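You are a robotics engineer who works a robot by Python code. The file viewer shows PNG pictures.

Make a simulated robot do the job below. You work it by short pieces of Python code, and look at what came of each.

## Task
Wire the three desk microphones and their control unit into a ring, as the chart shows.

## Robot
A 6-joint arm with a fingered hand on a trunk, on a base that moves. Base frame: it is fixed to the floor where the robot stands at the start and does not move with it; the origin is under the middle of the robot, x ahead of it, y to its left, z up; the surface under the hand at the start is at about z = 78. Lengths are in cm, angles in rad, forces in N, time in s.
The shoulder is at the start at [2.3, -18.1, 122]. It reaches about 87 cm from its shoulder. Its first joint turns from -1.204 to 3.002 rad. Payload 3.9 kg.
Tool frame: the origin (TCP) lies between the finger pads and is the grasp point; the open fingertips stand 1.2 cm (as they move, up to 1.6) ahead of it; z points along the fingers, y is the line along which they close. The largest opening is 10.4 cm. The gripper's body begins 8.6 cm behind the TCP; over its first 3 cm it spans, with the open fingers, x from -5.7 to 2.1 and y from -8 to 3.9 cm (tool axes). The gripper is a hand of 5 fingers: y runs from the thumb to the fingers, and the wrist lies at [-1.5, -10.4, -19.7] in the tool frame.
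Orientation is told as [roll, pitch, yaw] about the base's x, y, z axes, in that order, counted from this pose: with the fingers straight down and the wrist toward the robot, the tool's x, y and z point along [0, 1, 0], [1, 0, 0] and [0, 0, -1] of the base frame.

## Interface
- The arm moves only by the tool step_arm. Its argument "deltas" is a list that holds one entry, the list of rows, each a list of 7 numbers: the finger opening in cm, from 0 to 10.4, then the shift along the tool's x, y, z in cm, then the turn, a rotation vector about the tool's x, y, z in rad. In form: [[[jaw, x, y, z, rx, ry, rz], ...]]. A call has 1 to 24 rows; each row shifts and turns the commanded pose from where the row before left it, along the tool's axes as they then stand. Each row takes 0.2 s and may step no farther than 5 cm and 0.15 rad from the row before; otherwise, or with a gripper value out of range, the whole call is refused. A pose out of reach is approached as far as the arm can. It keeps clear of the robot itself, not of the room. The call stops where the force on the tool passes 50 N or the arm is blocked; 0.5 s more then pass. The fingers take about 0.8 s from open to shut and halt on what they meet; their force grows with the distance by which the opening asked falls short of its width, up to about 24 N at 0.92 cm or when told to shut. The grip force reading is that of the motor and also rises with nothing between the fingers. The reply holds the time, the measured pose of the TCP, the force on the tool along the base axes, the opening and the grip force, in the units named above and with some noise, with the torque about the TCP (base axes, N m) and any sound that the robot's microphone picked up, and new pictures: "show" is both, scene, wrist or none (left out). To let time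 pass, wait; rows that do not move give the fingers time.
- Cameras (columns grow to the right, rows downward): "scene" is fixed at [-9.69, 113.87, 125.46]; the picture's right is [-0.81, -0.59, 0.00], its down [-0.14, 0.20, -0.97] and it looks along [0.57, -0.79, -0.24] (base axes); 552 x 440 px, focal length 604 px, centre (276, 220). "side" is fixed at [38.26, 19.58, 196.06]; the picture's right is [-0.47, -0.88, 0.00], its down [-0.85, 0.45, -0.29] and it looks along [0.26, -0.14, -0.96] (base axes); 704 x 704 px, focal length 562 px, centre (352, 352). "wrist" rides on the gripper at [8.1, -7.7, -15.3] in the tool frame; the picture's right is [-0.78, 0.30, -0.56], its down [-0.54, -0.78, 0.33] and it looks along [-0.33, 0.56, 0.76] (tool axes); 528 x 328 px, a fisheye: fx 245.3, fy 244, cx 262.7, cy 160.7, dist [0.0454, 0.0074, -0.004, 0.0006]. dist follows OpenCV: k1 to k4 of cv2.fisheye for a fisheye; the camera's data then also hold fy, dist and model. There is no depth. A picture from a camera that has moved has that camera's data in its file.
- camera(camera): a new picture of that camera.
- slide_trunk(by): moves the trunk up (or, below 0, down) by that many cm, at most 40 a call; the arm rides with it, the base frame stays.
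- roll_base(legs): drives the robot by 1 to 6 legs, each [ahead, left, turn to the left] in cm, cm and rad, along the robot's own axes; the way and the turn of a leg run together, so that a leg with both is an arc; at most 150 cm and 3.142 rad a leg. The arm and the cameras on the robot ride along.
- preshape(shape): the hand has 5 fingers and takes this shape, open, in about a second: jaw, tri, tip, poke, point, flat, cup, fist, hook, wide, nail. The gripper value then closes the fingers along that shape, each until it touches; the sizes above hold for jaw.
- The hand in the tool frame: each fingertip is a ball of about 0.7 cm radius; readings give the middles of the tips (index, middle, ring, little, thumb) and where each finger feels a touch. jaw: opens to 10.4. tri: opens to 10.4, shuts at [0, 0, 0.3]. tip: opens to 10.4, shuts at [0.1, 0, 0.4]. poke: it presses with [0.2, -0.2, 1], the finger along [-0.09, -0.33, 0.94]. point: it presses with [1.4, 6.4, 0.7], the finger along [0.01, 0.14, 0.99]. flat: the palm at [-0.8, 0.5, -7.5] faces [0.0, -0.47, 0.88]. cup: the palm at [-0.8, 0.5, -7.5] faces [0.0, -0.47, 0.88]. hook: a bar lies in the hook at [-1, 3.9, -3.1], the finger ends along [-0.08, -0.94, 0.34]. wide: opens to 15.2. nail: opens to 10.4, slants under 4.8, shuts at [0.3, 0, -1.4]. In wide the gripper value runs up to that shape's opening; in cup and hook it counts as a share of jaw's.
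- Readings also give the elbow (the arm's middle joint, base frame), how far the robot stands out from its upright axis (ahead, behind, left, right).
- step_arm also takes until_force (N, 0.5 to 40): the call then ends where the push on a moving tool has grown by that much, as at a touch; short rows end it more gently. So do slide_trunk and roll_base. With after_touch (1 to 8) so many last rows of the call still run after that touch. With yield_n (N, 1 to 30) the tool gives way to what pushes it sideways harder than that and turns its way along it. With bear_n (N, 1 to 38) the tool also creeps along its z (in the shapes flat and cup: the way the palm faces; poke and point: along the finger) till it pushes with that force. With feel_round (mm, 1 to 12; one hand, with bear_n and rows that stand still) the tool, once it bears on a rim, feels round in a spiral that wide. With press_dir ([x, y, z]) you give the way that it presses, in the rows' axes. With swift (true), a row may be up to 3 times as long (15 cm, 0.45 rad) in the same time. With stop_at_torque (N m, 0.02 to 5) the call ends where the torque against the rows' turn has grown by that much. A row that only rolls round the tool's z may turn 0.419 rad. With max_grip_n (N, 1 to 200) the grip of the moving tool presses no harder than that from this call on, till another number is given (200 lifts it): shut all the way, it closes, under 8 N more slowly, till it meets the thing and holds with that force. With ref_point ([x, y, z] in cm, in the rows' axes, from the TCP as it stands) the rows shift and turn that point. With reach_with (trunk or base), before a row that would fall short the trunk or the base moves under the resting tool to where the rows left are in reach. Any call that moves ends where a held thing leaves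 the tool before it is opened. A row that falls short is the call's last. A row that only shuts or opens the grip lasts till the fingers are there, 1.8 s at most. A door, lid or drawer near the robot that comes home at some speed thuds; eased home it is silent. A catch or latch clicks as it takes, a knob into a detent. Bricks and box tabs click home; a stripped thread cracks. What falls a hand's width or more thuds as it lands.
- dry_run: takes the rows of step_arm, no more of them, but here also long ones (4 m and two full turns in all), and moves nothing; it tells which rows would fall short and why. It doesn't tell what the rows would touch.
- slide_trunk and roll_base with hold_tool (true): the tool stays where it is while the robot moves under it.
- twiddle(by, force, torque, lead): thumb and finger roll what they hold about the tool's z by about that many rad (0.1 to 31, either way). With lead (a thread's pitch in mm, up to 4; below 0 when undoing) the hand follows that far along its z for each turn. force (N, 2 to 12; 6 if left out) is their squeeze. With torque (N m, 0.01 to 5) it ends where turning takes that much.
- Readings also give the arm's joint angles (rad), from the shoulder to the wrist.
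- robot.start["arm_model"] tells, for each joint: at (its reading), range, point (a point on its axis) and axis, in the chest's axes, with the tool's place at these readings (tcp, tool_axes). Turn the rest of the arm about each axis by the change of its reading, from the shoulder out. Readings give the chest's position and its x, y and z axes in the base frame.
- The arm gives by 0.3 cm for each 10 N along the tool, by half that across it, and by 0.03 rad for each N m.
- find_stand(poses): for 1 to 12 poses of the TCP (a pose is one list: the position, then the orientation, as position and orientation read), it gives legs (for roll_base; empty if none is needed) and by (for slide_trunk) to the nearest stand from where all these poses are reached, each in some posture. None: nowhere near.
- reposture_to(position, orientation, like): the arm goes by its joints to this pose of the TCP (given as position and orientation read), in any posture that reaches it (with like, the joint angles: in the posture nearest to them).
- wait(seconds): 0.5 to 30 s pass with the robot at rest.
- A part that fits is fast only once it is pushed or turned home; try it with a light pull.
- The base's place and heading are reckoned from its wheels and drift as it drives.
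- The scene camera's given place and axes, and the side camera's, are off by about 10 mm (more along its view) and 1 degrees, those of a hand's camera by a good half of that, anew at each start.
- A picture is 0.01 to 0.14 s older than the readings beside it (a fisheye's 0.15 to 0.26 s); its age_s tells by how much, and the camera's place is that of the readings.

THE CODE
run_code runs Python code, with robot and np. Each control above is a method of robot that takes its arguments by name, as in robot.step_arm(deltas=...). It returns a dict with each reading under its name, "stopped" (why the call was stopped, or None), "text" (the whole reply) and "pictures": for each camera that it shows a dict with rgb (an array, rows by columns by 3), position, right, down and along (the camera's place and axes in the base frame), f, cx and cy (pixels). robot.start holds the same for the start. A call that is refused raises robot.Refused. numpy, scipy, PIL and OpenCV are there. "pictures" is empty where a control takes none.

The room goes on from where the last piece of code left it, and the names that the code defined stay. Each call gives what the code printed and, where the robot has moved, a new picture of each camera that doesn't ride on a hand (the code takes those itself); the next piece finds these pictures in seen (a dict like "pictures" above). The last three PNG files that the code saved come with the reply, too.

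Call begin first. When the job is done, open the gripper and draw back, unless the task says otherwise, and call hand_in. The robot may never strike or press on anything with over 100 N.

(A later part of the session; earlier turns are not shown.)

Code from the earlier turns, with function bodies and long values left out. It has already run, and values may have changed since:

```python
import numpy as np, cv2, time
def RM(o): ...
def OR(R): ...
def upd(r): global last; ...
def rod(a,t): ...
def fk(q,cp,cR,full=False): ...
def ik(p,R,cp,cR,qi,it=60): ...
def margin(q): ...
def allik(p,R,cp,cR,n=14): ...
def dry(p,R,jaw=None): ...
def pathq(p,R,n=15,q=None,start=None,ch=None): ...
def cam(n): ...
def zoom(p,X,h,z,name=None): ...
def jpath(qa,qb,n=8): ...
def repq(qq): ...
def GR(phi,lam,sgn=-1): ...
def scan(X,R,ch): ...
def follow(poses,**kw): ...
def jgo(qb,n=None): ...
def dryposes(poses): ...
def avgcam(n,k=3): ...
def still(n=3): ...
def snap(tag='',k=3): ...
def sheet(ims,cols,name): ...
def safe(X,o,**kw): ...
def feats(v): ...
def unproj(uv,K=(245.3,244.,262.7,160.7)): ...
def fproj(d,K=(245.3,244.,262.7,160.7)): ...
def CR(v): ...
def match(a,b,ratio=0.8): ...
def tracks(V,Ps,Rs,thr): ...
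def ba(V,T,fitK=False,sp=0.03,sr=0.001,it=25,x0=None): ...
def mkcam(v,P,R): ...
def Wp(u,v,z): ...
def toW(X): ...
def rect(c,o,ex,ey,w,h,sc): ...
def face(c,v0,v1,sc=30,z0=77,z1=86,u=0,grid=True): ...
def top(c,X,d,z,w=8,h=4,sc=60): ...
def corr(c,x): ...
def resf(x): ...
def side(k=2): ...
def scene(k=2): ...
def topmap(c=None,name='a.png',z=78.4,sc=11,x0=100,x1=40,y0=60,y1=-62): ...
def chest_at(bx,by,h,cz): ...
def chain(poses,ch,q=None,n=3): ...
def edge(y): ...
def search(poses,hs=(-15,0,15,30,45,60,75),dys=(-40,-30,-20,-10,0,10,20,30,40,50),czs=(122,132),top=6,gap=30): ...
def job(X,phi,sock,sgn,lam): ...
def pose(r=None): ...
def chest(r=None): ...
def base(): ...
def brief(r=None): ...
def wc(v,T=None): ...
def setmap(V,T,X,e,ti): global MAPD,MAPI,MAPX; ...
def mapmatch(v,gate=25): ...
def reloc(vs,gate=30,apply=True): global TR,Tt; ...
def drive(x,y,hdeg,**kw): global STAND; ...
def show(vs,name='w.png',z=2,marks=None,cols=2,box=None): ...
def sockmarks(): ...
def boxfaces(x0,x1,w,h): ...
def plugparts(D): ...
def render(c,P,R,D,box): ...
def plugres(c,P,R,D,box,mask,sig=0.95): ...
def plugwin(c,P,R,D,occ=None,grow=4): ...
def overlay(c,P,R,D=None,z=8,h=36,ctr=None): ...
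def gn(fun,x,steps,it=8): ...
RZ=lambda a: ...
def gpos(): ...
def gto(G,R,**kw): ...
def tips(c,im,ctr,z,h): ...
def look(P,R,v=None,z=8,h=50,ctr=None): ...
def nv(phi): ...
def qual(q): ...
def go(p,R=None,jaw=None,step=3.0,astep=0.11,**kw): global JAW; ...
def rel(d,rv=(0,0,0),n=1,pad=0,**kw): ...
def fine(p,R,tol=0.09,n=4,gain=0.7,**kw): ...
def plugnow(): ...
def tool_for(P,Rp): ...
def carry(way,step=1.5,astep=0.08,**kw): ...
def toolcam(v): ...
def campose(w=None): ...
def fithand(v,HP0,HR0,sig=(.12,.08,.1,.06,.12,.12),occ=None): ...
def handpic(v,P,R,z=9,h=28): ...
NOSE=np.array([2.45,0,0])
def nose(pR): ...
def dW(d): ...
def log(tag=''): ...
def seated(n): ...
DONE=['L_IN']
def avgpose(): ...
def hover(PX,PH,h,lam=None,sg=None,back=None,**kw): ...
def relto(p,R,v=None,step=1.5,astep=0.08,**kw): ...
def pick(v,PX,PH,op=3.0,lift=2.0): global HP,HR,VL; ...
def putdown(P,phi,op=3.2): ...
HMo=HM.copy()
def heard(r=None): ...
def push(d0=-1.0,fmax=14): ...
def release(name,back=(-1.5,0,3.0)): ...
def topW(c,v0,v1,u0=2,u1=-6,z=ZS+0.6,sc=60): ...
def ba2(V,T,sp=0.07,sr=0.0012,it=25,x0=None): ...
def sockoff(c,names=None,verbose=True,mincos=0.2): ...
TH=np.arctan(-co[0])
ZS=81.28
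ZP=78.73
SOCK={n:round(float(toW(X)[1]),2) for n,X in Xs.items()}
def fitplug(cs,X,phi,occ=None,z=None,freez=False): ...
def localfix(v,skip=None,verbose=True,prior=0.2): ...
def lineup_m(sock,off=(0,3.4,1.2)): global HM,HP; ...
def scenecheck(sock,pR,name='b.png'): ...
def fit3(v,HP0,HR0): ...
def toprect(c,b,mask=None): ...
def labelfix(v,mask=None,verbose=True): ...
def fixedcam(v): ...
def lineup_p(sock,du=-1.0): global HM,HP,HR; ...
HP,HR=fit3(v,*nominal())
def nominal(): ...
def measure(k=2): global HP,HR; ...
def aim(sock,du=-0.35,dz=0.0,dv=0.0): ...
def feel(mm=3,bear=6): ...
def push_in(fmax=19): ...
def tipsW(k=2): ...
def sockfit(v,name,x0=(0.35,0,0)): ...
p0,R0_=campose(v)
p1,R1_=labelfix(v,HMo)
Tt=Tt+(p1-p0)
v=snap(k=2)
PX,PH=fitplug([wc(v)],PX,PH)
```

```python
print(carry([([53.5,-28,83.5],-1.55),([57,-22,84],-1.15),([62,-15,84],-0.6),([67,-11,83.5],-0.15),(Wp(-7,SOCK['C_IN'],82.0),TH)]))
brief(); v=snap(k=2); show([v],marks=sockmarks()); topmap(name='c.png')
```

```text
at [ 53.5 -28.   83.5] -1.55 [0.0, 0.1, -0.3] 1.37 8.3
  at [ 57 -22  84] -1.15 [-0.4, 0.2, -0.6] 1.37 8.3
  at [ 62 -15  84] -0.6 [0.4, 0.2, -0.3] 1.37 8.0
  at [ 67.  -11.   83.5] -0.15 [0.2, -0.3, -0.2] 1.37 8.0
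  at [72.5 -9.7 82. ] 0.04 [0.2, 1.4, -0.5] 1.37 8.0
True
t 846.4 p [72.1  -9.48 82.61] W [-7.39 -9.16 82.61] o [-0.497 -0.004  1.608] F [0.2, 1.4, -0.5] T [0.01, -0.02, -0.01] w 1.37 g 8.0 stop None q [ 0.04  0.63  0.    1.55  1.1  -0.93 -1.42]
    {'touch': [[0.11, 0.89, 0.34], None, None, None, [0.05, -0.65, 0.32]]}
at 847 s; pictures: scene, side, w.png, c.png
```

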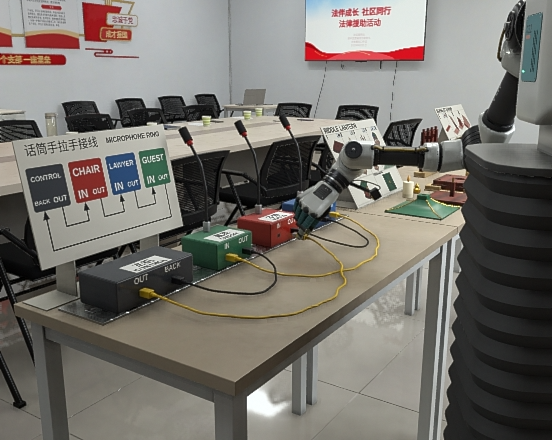

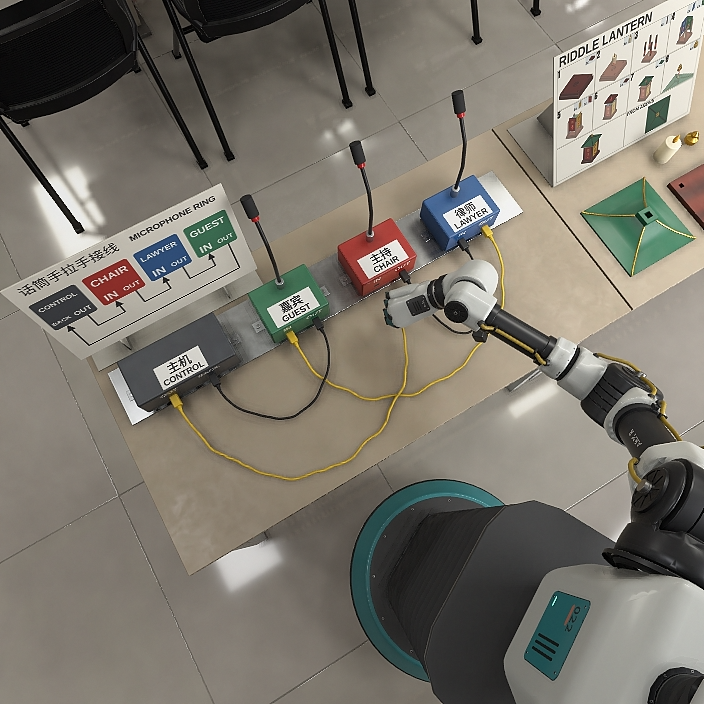

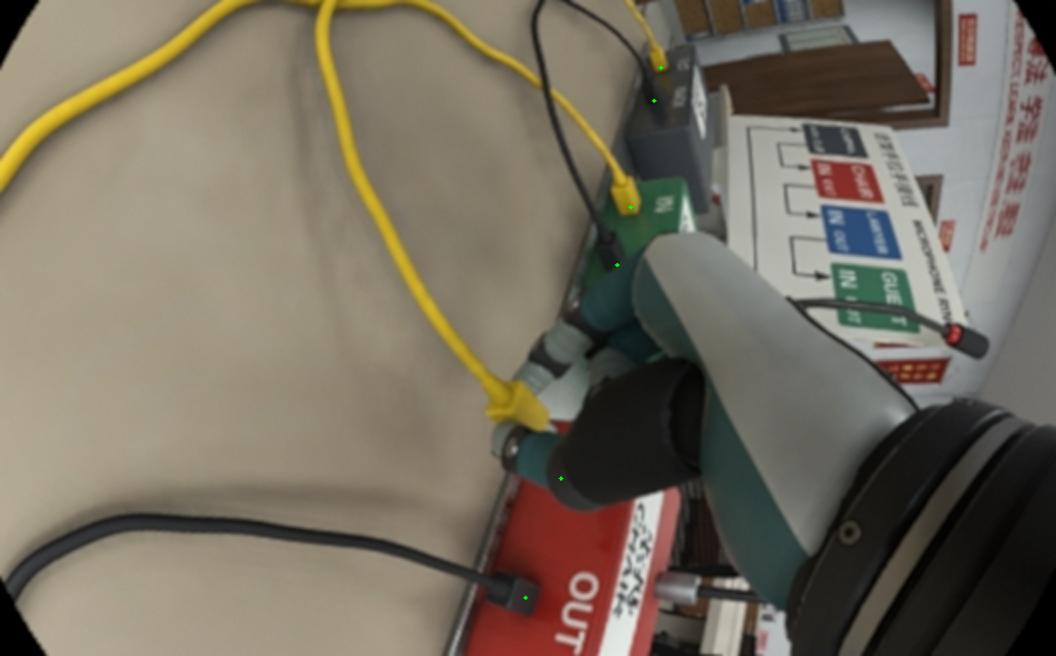

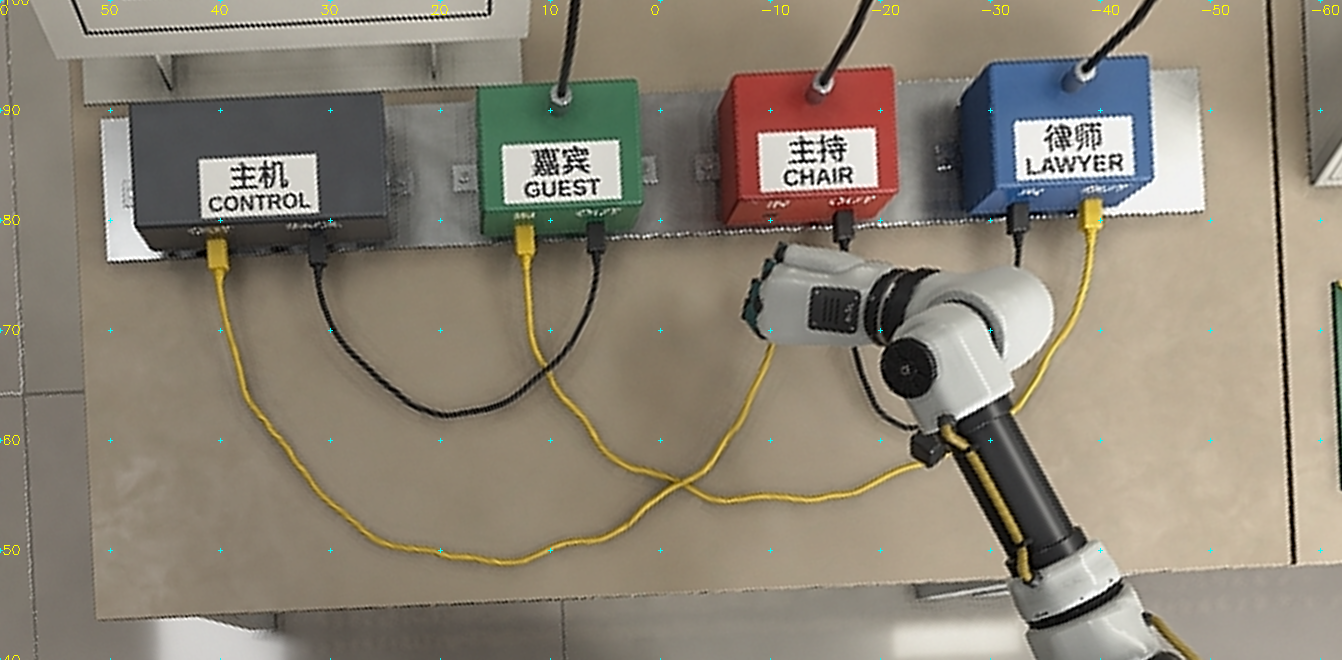

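```python
carry([(Wp(-4.6,SOCK['C_IN'],ZS),TH)])
lineup_m('C_IN')
```

```text
at [74.9 -9.6 81.3] 0.04 [-0.3, 0.3, -1.1] 1.37 7.9
localfix {'C_IN': [0.12, 0.04, 39.67]} -> du,dv,dz [ 0.   -0.11 -0.04] [-0.2  0.1 -0.2]
localfix {} -> du,dv,dz [0. 0. 0.] [0. 0. 0.]
in-hand change (plug axes) [-0.025  0.063  0.336 -0.215 -0.066 -0.006] rms 12.0 nose shift [-0.03  0.05  0.5 ]
[-2.106 -9.521 81.354] [-2.068 -9.463 81.359]
t 853.5 p [75.63 -9.39 81.91] W [-3.86 -9.23 81.91] o [-0.5    0.005  1.617] F [-0.03, -0.3, -0.37] T [0.02, 0.01, -0.01] w 1.38 g 8.5 stop None q [ 0.2   0.59  0.    1.36  1.11 -0.98 -1.55]
    {'touch': [[0.1, 0.92, 0.41], None, None, None, [0.15, -0.7, 0.28]]}
localfix {} -> du,dv,dz [0. 0. 0.] [0. 0. 0.]
[-0.912 -9.382 81.289]
in-hand change (plug axes) [-0.091  0.009  0.392 -0.24  -0.066 -0.008] rms 12.6 nose shift [-0.09 -0.01  0.55]
at 854 s; pictures: scene, side, b.png, w.png
```

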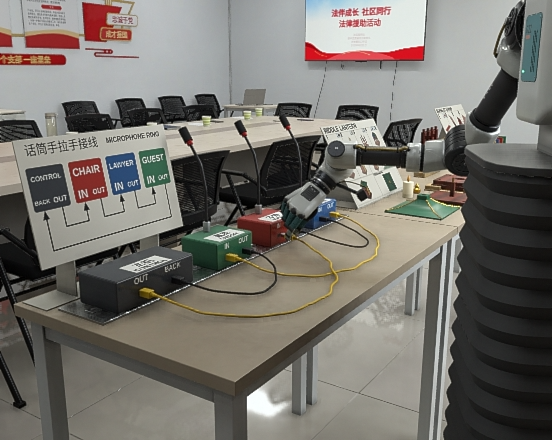

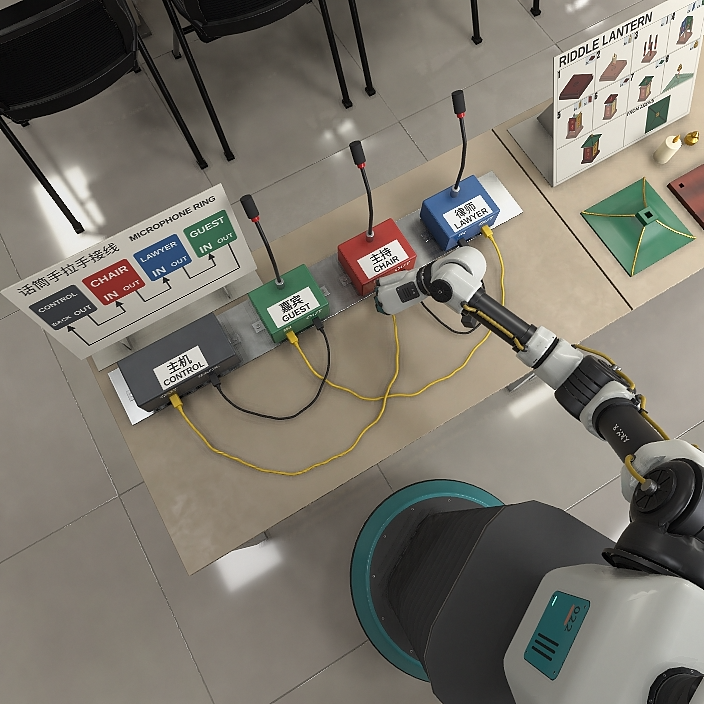

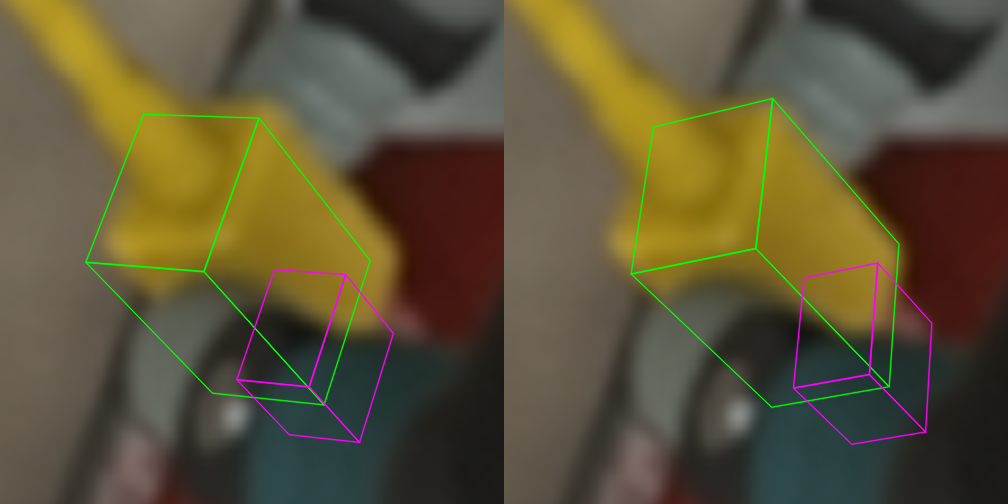

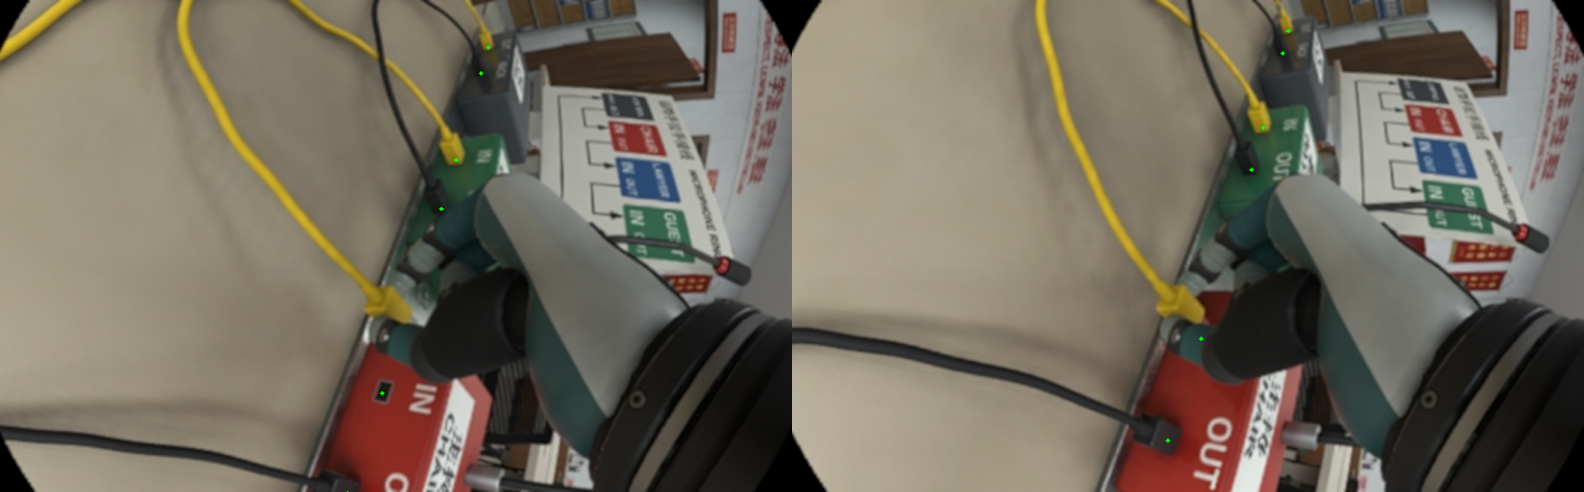

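```python
v=snap(k=3)
HPa,HRa=fithand(v,HP+HR@[0,0,0.2],HR,sig=(.15,.08,.15,.005,.12,.12))
sheet([handpic(v,HP,HR),handpic(v,HPa,HRa)],2,'a.png')
pR=campose(v); print(nose(pR), toW(pR[0]+pR[1]@(HPa+HRa@NOSE)))
HP0_,HR0_=HP.copy(),HR.copy()
HP,HR=HPa,HRa
scenecheck('C_IN',pR)
```

```text
in-hand change (plug axes) [-0.153 -0.004  0.157 -0.001 -0.048 -0.009] rms 12.1 nose shift [-0.15 -0.02  0.28]
[-0.911 -9.381 81.29 ] [-1.068 -9.403 81.766]
at 854 s; pictures: scene, side, a.png, b.png
```

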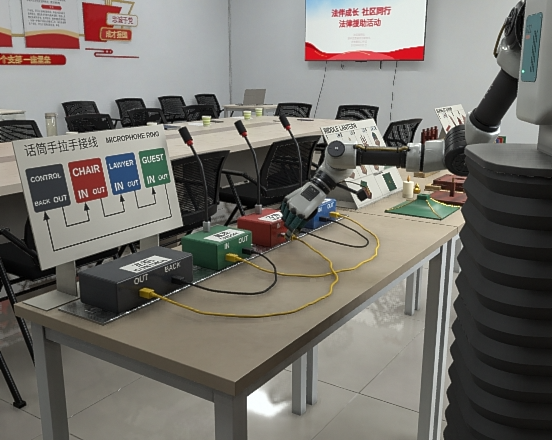

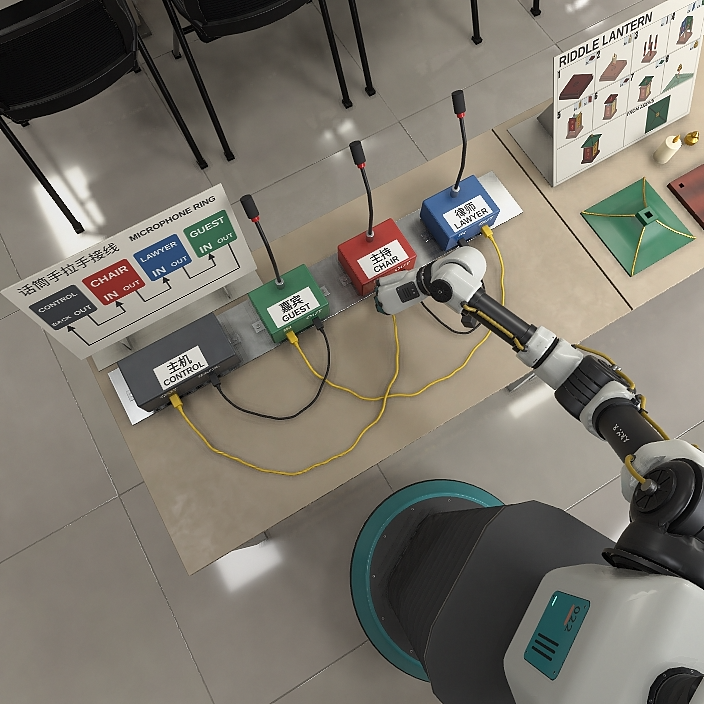

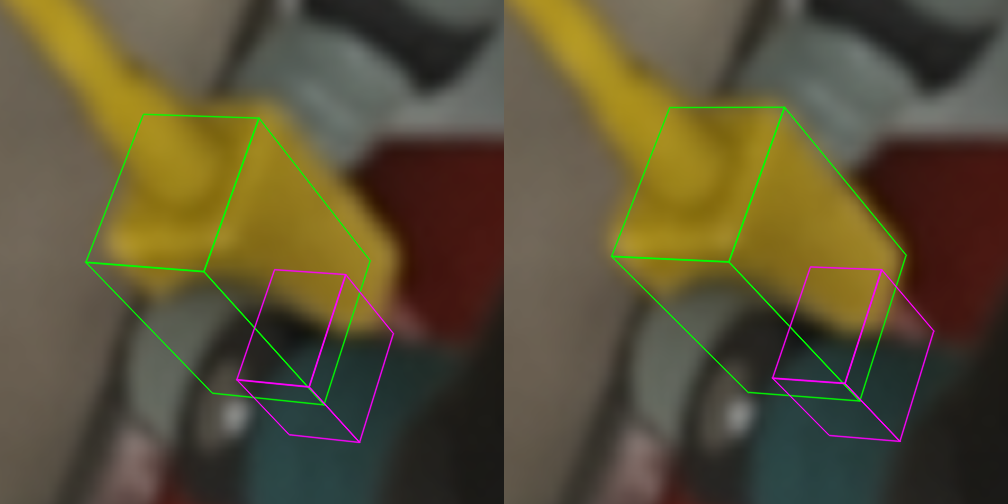

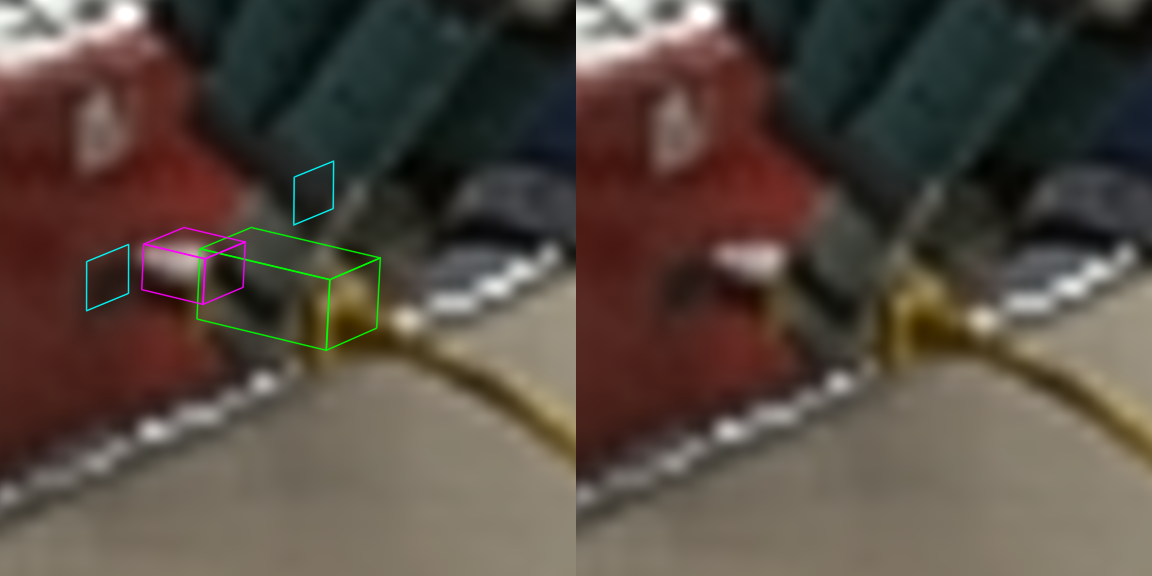

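```python
HP=HP+HR@[0,0,-0.1]
rel(dW([0.65,0.06,-0.38]),n=3,pad=3); log('near')
v=snap(k=3); pR=campose(v); print(nose(pR))
scenecheck('C_IN',pR)
sheet([handpic(v,HP,HR)],1,'a.png')
```

```text
near nose [-0.4  -9.4  81.15] F [-0.   0.4 -0.4] T [-0.02, -0.01, -0.01] g 8.2 w 1.38 tips [0.11, 1.23, 0.4] [0.07, -1.2, 0.22]  touch [0, 4]
[-0.407 -9.388 81.137]
at 856 s; pictures: scene, side, b.png, a.png
```

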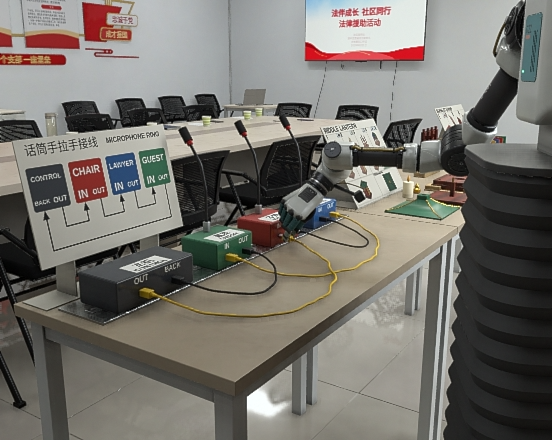

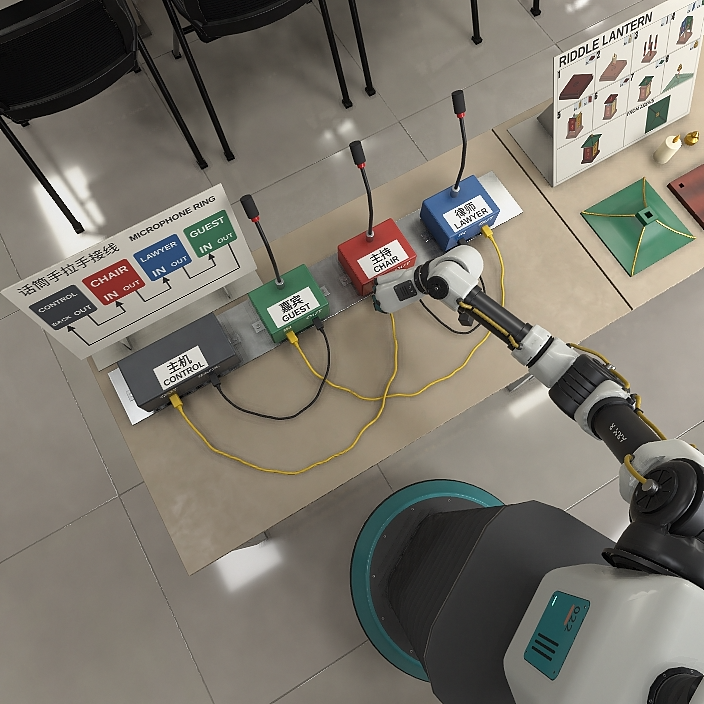

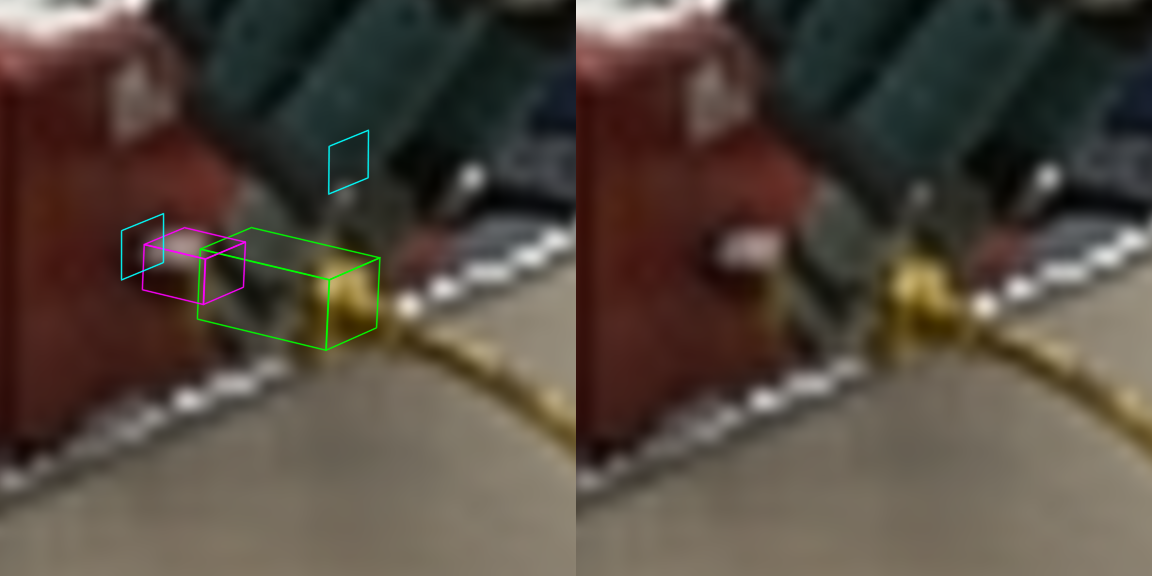

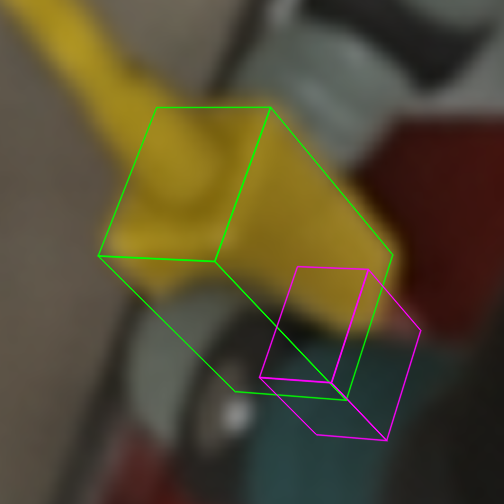

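```python
rel(dW([0,0,0.07]),pad=2)
ok=push(-0.4,fmax=15); print(ok)
v=snap(k=2); sheet([handpic(v,HP,HR)],1,'a.png')
```

```text
near nose [-0.32 -9.18 81.44] F [ 0.2 -0.2 -0.3] T [0.0, 0.0, 0.01] g 8.0 w 1.38 tips [0.11, 1.23, 0.4] [0.07, -1.2, 0.22]  touch [0, 4]
0 nose [-0.15 -9.25 81.24] F [-0.1  0.2 -0.1] T [-0.01, 0.0, -0.02] g 7.9 w 1.38 tips [0.11, 1.23, 0.4] [0.07, -1.2, 0.22]  touch [0, 4]
1 nose [-0.05 -9.11 81.44] F [-0.7  0.1 -0.4] T [0.0, -0.03, -0.01] g 7.6 w 1.36 tips [0.03, 1.15, 0.31] [0.14, -1.12, 0.13]  touch [0, 4]
2 nose [ 0.16 -9.27 81.44] F [-1.4  0.3 -0.2] T [0.04, -0.01, 0.04] g 8.6 w 1.36 tips [0.03, 1.15, 0.31] [0.14, -1.12, 0.13]  touch [0, 4]
3 nose [ 0.18 -9.19 81.43] F [-2.6  0.8 -0.1] T [0.01, 0.01, 0.06] g 17.7 w 1.14 tips [0.17, 1.05, 0.24] [0.14, -1.12, 0.13]  touch [0, 4]
4 nose [ 0.45 -9.28 81.49] F [-1.7  0.   0.4] T [0.06, -0.03, -0.09] g 18.5 w 1.18 tips [0.67, 1.06, 0.34] [0.2, -1.05, 0.22]  touch [0, 4]
5 nose [ 0.38 -9.16 81.24] F [-4.3  0.7 -0.1] T [0.0, 0.01, 0.0] g 18.1 w 1.1 tips [0.08, 1.09, 0.29] [0.03, -1.08, 0.25]  touch [0, 4]
6 nose [ 0.54 -9.29 81.33] F [-4.3  1.6  0. ] T [0.01, 0.0, 0.02] g 18.0 w 1.1 tips [0.08, 1.09, 0.29] [0.03, -1.08, 0.25]  touch [0, 4]
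7 nose [ 0.54 -9.22 81.34] F [-5.1  1.4 -0.6] T [0.02, 0.0, 0.04] g 17.7 w 1.1 tips [0.08, 1.09, 0.29] [0.03, -1.08, 0.25]  touch [0, 4]
8 nose [ 0.69 -9.2  81.34] F [-6.4  0.8  0.5] T [-0.02, 0.05, 0.0] g 18.0 w 1.1 tips [0.08, 1.09, 0.29] [0.16, -1.18, 0.17]  touch [0, 4]
9 nose [ 0.82 -9.15 81.41] F [-7.8  0.1  1.4] T [0.05, 0.02, -0.02] g 18.6 w 1.16 tips [0.29, 1.09, 0.25] [0.16, -1.18, 0.17]  touch [0, 4]
10 nose [ 0.89 -9.35 81.36] F [-9.5 -0.   1.3] T [0.01, 0.05, -0.01] g 17.8 w 1.17 tips [0.29, 1.09, 0.25] [0.16, -1.18, 0.17]  touch [0, 4]
11 nose [ 0.88 -9.22 81.33] F [-10.7   0.3   1.6] T [0.03, 0.09, -0.01] g 18.0 w 1.17 tips [0.29, 1.09, 0.25] [0.16, -1.18, 0.17]  touch [0, 4]
12 nose [ 0.99 -9.3  81.38] F [-12.5   0.7   2.6] T [0.01, 0.02, 0.02] g 18.1 w 1.16 tips [0.29, 1.09, 0.25] [0.16, -1.18, 0.17]  touch [0, 4]
13 nose [ 1.05 -9.28 81.38] F [-13.6   0.5   2.8] T [0.01, 0.03, 0.01] g 18.3 w 1.17 tips [0.41, 1.18, 0.32] [0.29, -1.15, 0.15]  touch [0, 4]
14 nose [ 1.35 -9.13 81.38] F [-10.3   1.3   2. ] T [0.01, 0.04, 0.04] g 18.2 w 1.17 tips [0.41, 1.18, 0.32] [0.29, -1.15, 0.15] ['heard: snap'] touch [0, 4]
HEARD ['heard: snap'] depth 1.47
home nose [ 1.38 -9.16 81.36] F [-11.4   1.2   2.6] T [0.03, 0.04, 0.01] g 18.2 w 1.17 tips [0.41, 1.18, 0.32] [0.29, -1.15, 0.15]  touch [0, 4]
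True
at 874 s; pictures: scene, side, a.png
```

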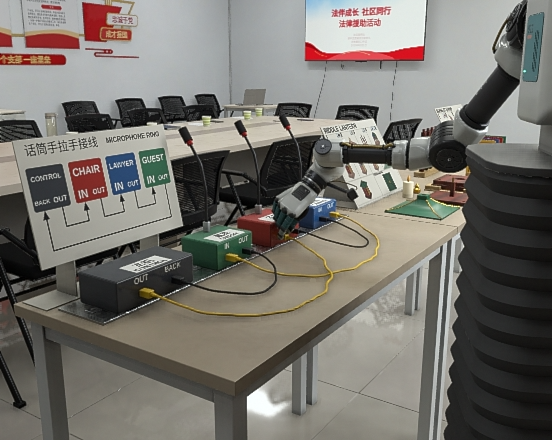

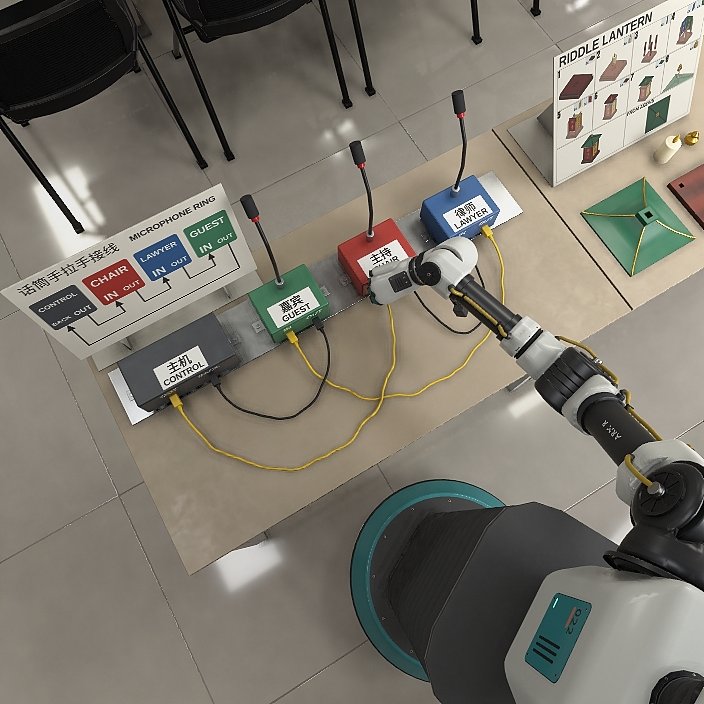

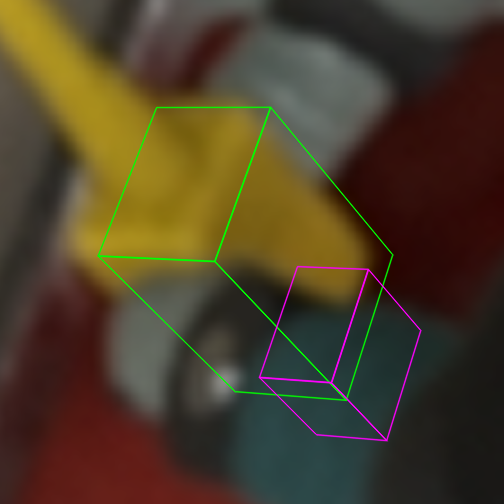

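```python
release('C_IN')
print(DONE)
```

```text
ease nose [ 1.35 -9.16 81.36] F [-9.5 -0.5  3.2] T [-0.02, 0.05, -0.01] g 17.7 w 1.17 tips [0.23, 1.06, 0.31] [0.29, -1.15, 0.15]  touch [0, 4]
ease nose [ 1.39 -9.24 81.41] F [-4.7  0.1  2.3] T [0.03, 0.01, -0.02] g 18.1 w 1.16 tips [0.23, 1.06, 0.31] [0.2, -1.14, 0.21]  touch [0, 4]
ease nose [ 1.36 -9.26 81.41] F [-3.1  0.8  1.9] T [0.03, 0.01, -0.04] g 18.2 w 1.16 tips [0.23, 1.06, 0.31] [0.2, -1.14, 0.21]  touch [0, 4]
ease nose [ 1.14 -9.3  81.28] F [-1.   1.   1.1] T [-0.03, 0.02, 0.04] g 9.9 w 1.25 tips [0.09, 1.15, 0.3] [0.09, -1.1, 0.17]  touch [0, 4]
ease nose [ 1.11 -9.3  81.33] F [-0.5  1.  -0.4] T [-0.01, 0.01, -0.03] g 7.7 w 1.2 tips [0.08, 1.19, 0.33] [0.1, -1.07, 0.33]  touch [0, 4]
ease nose [ 1.26 -9.33 81.48] F [2.9 0.1 0.1] T [0.07, 0.0, -0.12] g 18.0 w 1.18 tips [0.76, 1.03, 0.31] [0.15, -1.0, 0.12]  touch [0, 4]
rest nose [ 1.07 -9.3  81.4 ] F [ 2.8 -0.9  1.4] T [0.04, 0.01, -0.07] g 18.1 w 1.09 tips [0.37, 1.07, 0.3] [0.15, -1.0, 0.12]  touch [0, 4]
open nose [ 1.1  -9.22 81.23] F [ 0.8 -0.1  0.6] T [-0.03, -0.02, 0.0] g 0.2 w 3.59 tips [0.09, 2.32, 0.38] [0.06, -2.48, 0.24]  touch []
t 883.9 p [76.4  -9.32 84.7 ] W [-3.09 -9.19 84.7 ] o [-0.5    0.002  1.616] F [-0.27, 0.44, 0.0] T [0.01, 0.0, -0.01] w 3.58 g 0.1 stop None q [ 0.21  0.62  0.    1.42  1.1  -1.02 -1.49]
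localfix {} -> du,dv,dz [0. 0. 0.] [0. 0. 0.]
['L_IN', 'L_OUT', 'G_OUT', 'C_OUT', 'G_IN', 'K_BACK', 'K_OUT', 'C_IN']
at 884 s; pictures: scene, side, a.png
```

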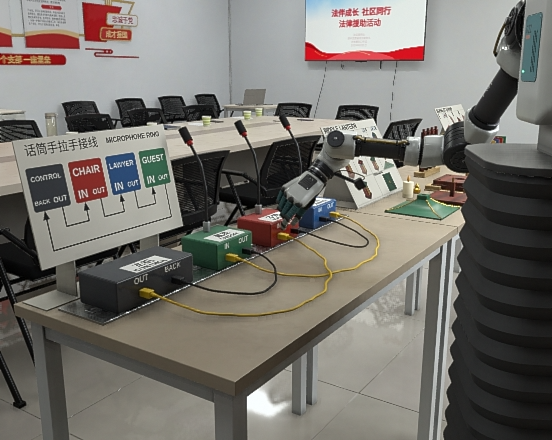

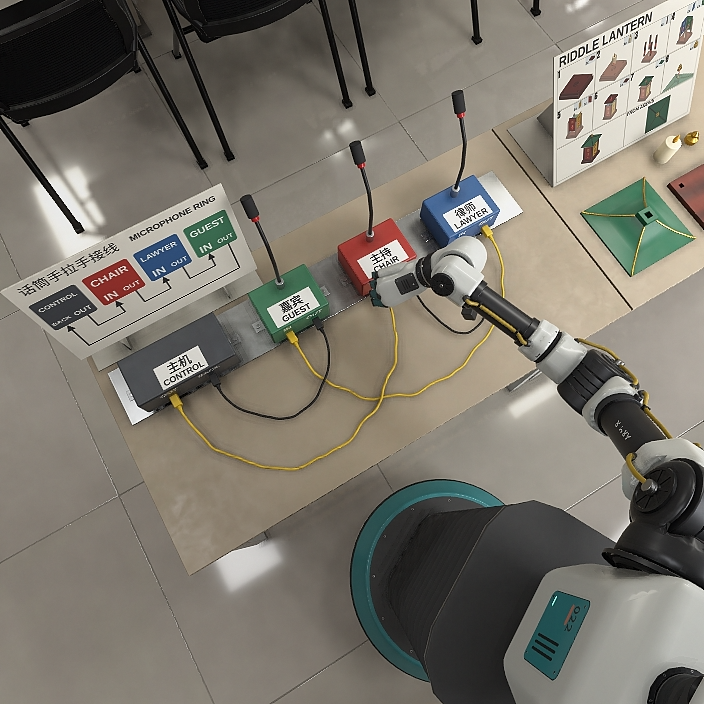

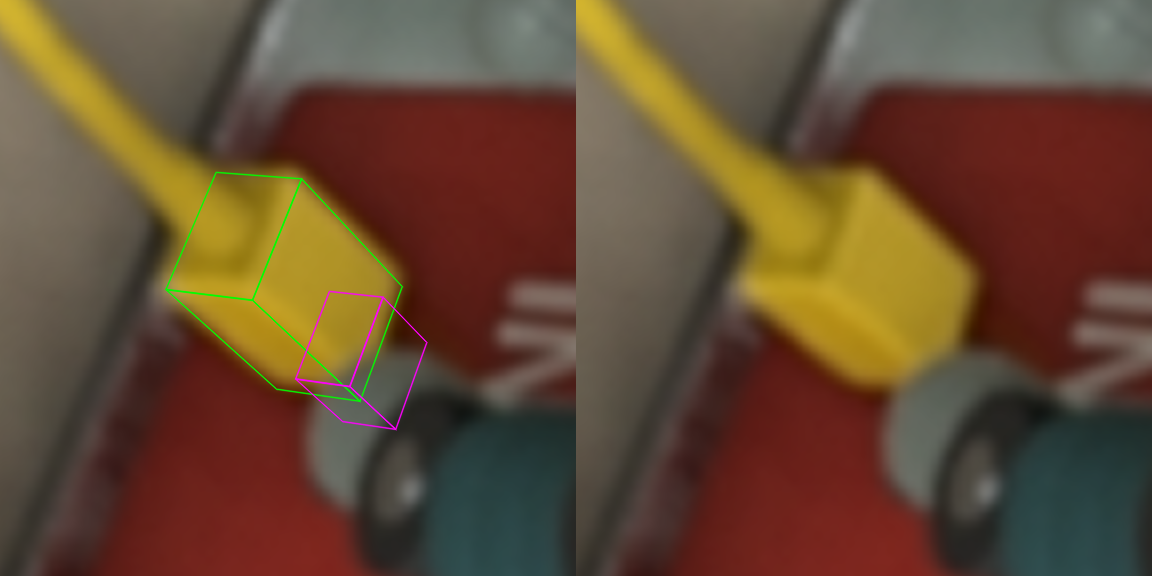

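```python
rel(dW([-4,0,5]),n=4)
print(safe([66,-10,92],GR(-0.8,0.3))); print(safe([66,-14,92],[0,-0.4,-0.3])); brief()
for vv in (-34.5,-12.5,9):
    for phi,lam in ((0.05,0.35),(0.4,0.3),(0.7,0.2),(0.9,0.1)):
        R=GR(phi,lam,1); p=Wp(-5,vv+2,87.5); cpos=p+R@np.array([8.1,-7.7,-15.3])
        print(vv,phi,lam,'cam',toW(cpos).round(1),pathq(p,R))
```

```text
True
True
t 890.5 p [ 66.14 -14.    91.85] W [-13.54 -13.41  91.85] o [ 0.001 -0.398 -0.294] F [-0.4, 0.1, 1.2] T [0.02, 0.0, 0.0] w 3.59 g 0.1 stop None q [-0.22  0.28  0.    1.94 -0.61 -1.1   1.08]
-34.5 0.05 0.35 cam [ -2.7 -24.8 104.6] (True, np.float64(0.57), array([ 0.13,  0.64,  0.  ,  1.32, -0.08, -1.44,  2.09]))
-34.5 0.4 0.3 cam [ -4.7 -24.2 104.5] (True, np.float64(0.61), array([-0.02,  0.76,  0.  ,  1.42,  0.07, -1.25,  1.85]))
-34.5 0.7 0.2 cam [ -5.8 -23.4 104.1] (True, np.float64(0.6), array([-0.07,  0.83,  0.  ,  1.44,  0.21, -1.12,  1.56]))
-34.5 0.9 0.1 cam [ -6.5 -22.5 103.5] (True, np.float64(0.6), array([-0.06,  0.85,  0.  ,  1.44,  0.27, -1.08,  1.32]))
-12.5 0.05 0.35 cam [ -2.7  -2.8 104.6] (True, np.float64(0.41), array([ 0.4 ,  0.14,  0.  ,  1.21, -0.59, -1.6 ,  2.08]))
-12.5 0.4 0.3 cam [ -4.7  -2.2 104.5] (True, np.float64(0.54), array([ 0.29,  0.2 ,  0.  ,  1.38, -0.48, -1.47,  1.76]))
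-12.5 0.7 0.2 cam [ -5.8  -1.4 104.1] (True, np.float64(0.61), array([ 0.26,  0.25,  0.  ,  1.45, -0.35, -1.4 ,  1.44]))
-12.5 0.9 0.1 cam [ -6.5  -0.5 103.5] (True, np.float64(0.61), array([ 0.27,  0.27,  0.  ,  1.45, -0.29, -1.38,  1.21]))
9 0.05 0.35 cam [ -2.7  18.7 104.6] (True, np.float64(0.2), array([ 0.8 , -0.2 ,  0.  ,  0.53, -0.85, -1.54,  2.44]))
9 0.4 0.3 cam [ -4.7  19.3 104.5] (True, np.float64(0.21), array([ 0.62, -0.2 ,  0.  ,  0.86, -0.86, -1.43,  2.  ]))
9 0.7 0.2 cam [ -5.8  20.1 104.1] (True, np.float64(0.23), array([ 0.57, -0.17,  0.  ,  0.98, -0.79, -1.35,  1.63]))
9 0.9 0.1 cam [ -6.5  21.  103.5] (True, np.float64(0.24), array([ 0.57, -0.16,  0.  ,  1.  , -0.74, -1.33,  1.39]))
at 891 s; pictures: scene, side
```

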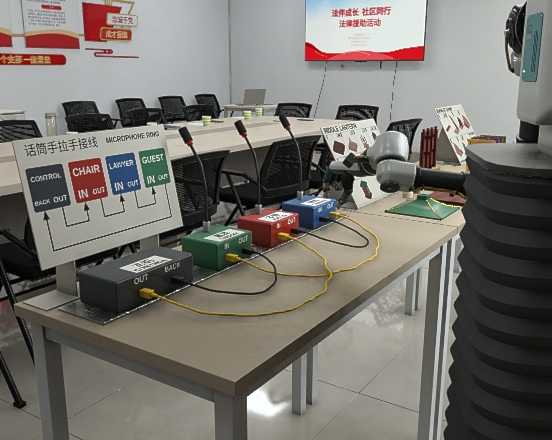

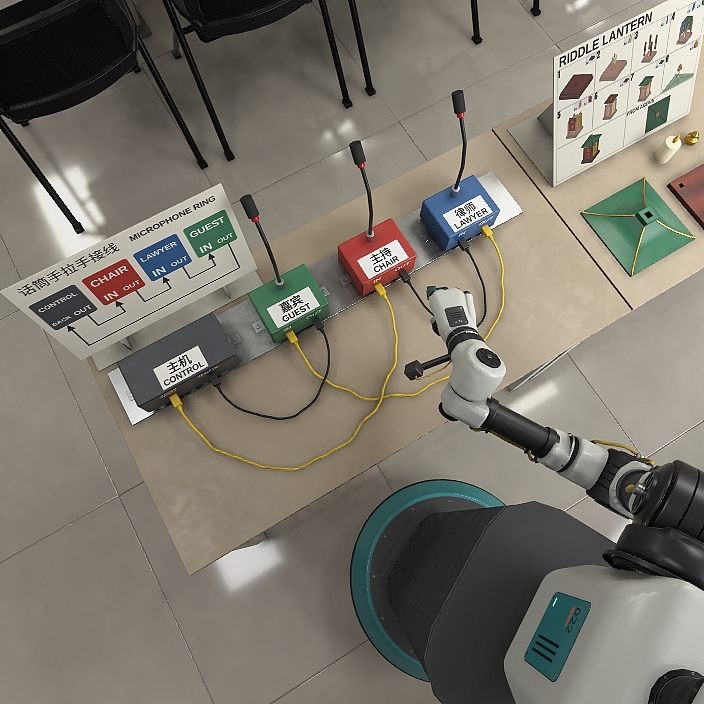

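```python
print(safe([66,-22,92],GR(0.8,0.3,1)))
CH=[]
for vv,names in ((-34.5,('L_IN','L_OUT')),(-12.5,('C_IN','C_OUT'))):
    R=GR(0.1,0.35,1); print(safe(Wp(-4.5,vv-2,88),R)); upd(robot.wait(seconds=0.5)); v=snap(k=3)
    p,Rr=labelfix(v,HMo); tc=toolcam(v); c=mkcam(v,p+Rr@tc['position'],Rr@CR(tc)); CH.append((v,c))
sheet([topW(CH[0][1],-28,-41),topW(CH[1][1],-6,-19)],2,'a.png'); show([CH[0][0],CH[1][0]],z=1.5); brief()
```

```text
True
True
labelfix ['L'] du,dv,dz [ 0.03 -0.13  0.13] [ 0.7 -0.1  0.5] rms 0.17
True
labelfix ['L', 'C'] du,dv,dz [-0.11 -0.06  0.13] [ 0.2 -0.1 -0.4] rms 0.15
t 899.2 p [ 75.28 -14.89  87.98] W [ -4.45 -14.7   87.98] o [ 0.352 -0.    -1.474] F [-0.13, -0.09, -0.02] T [-0.01, 0.02, 0.0] w 3.59 g 0.0 stop None q [ 0.34  0.24  0.    1.31 -0.5  -1.59  2.02]
at 899 s; pictures: scene, side, a.png, w.png
```

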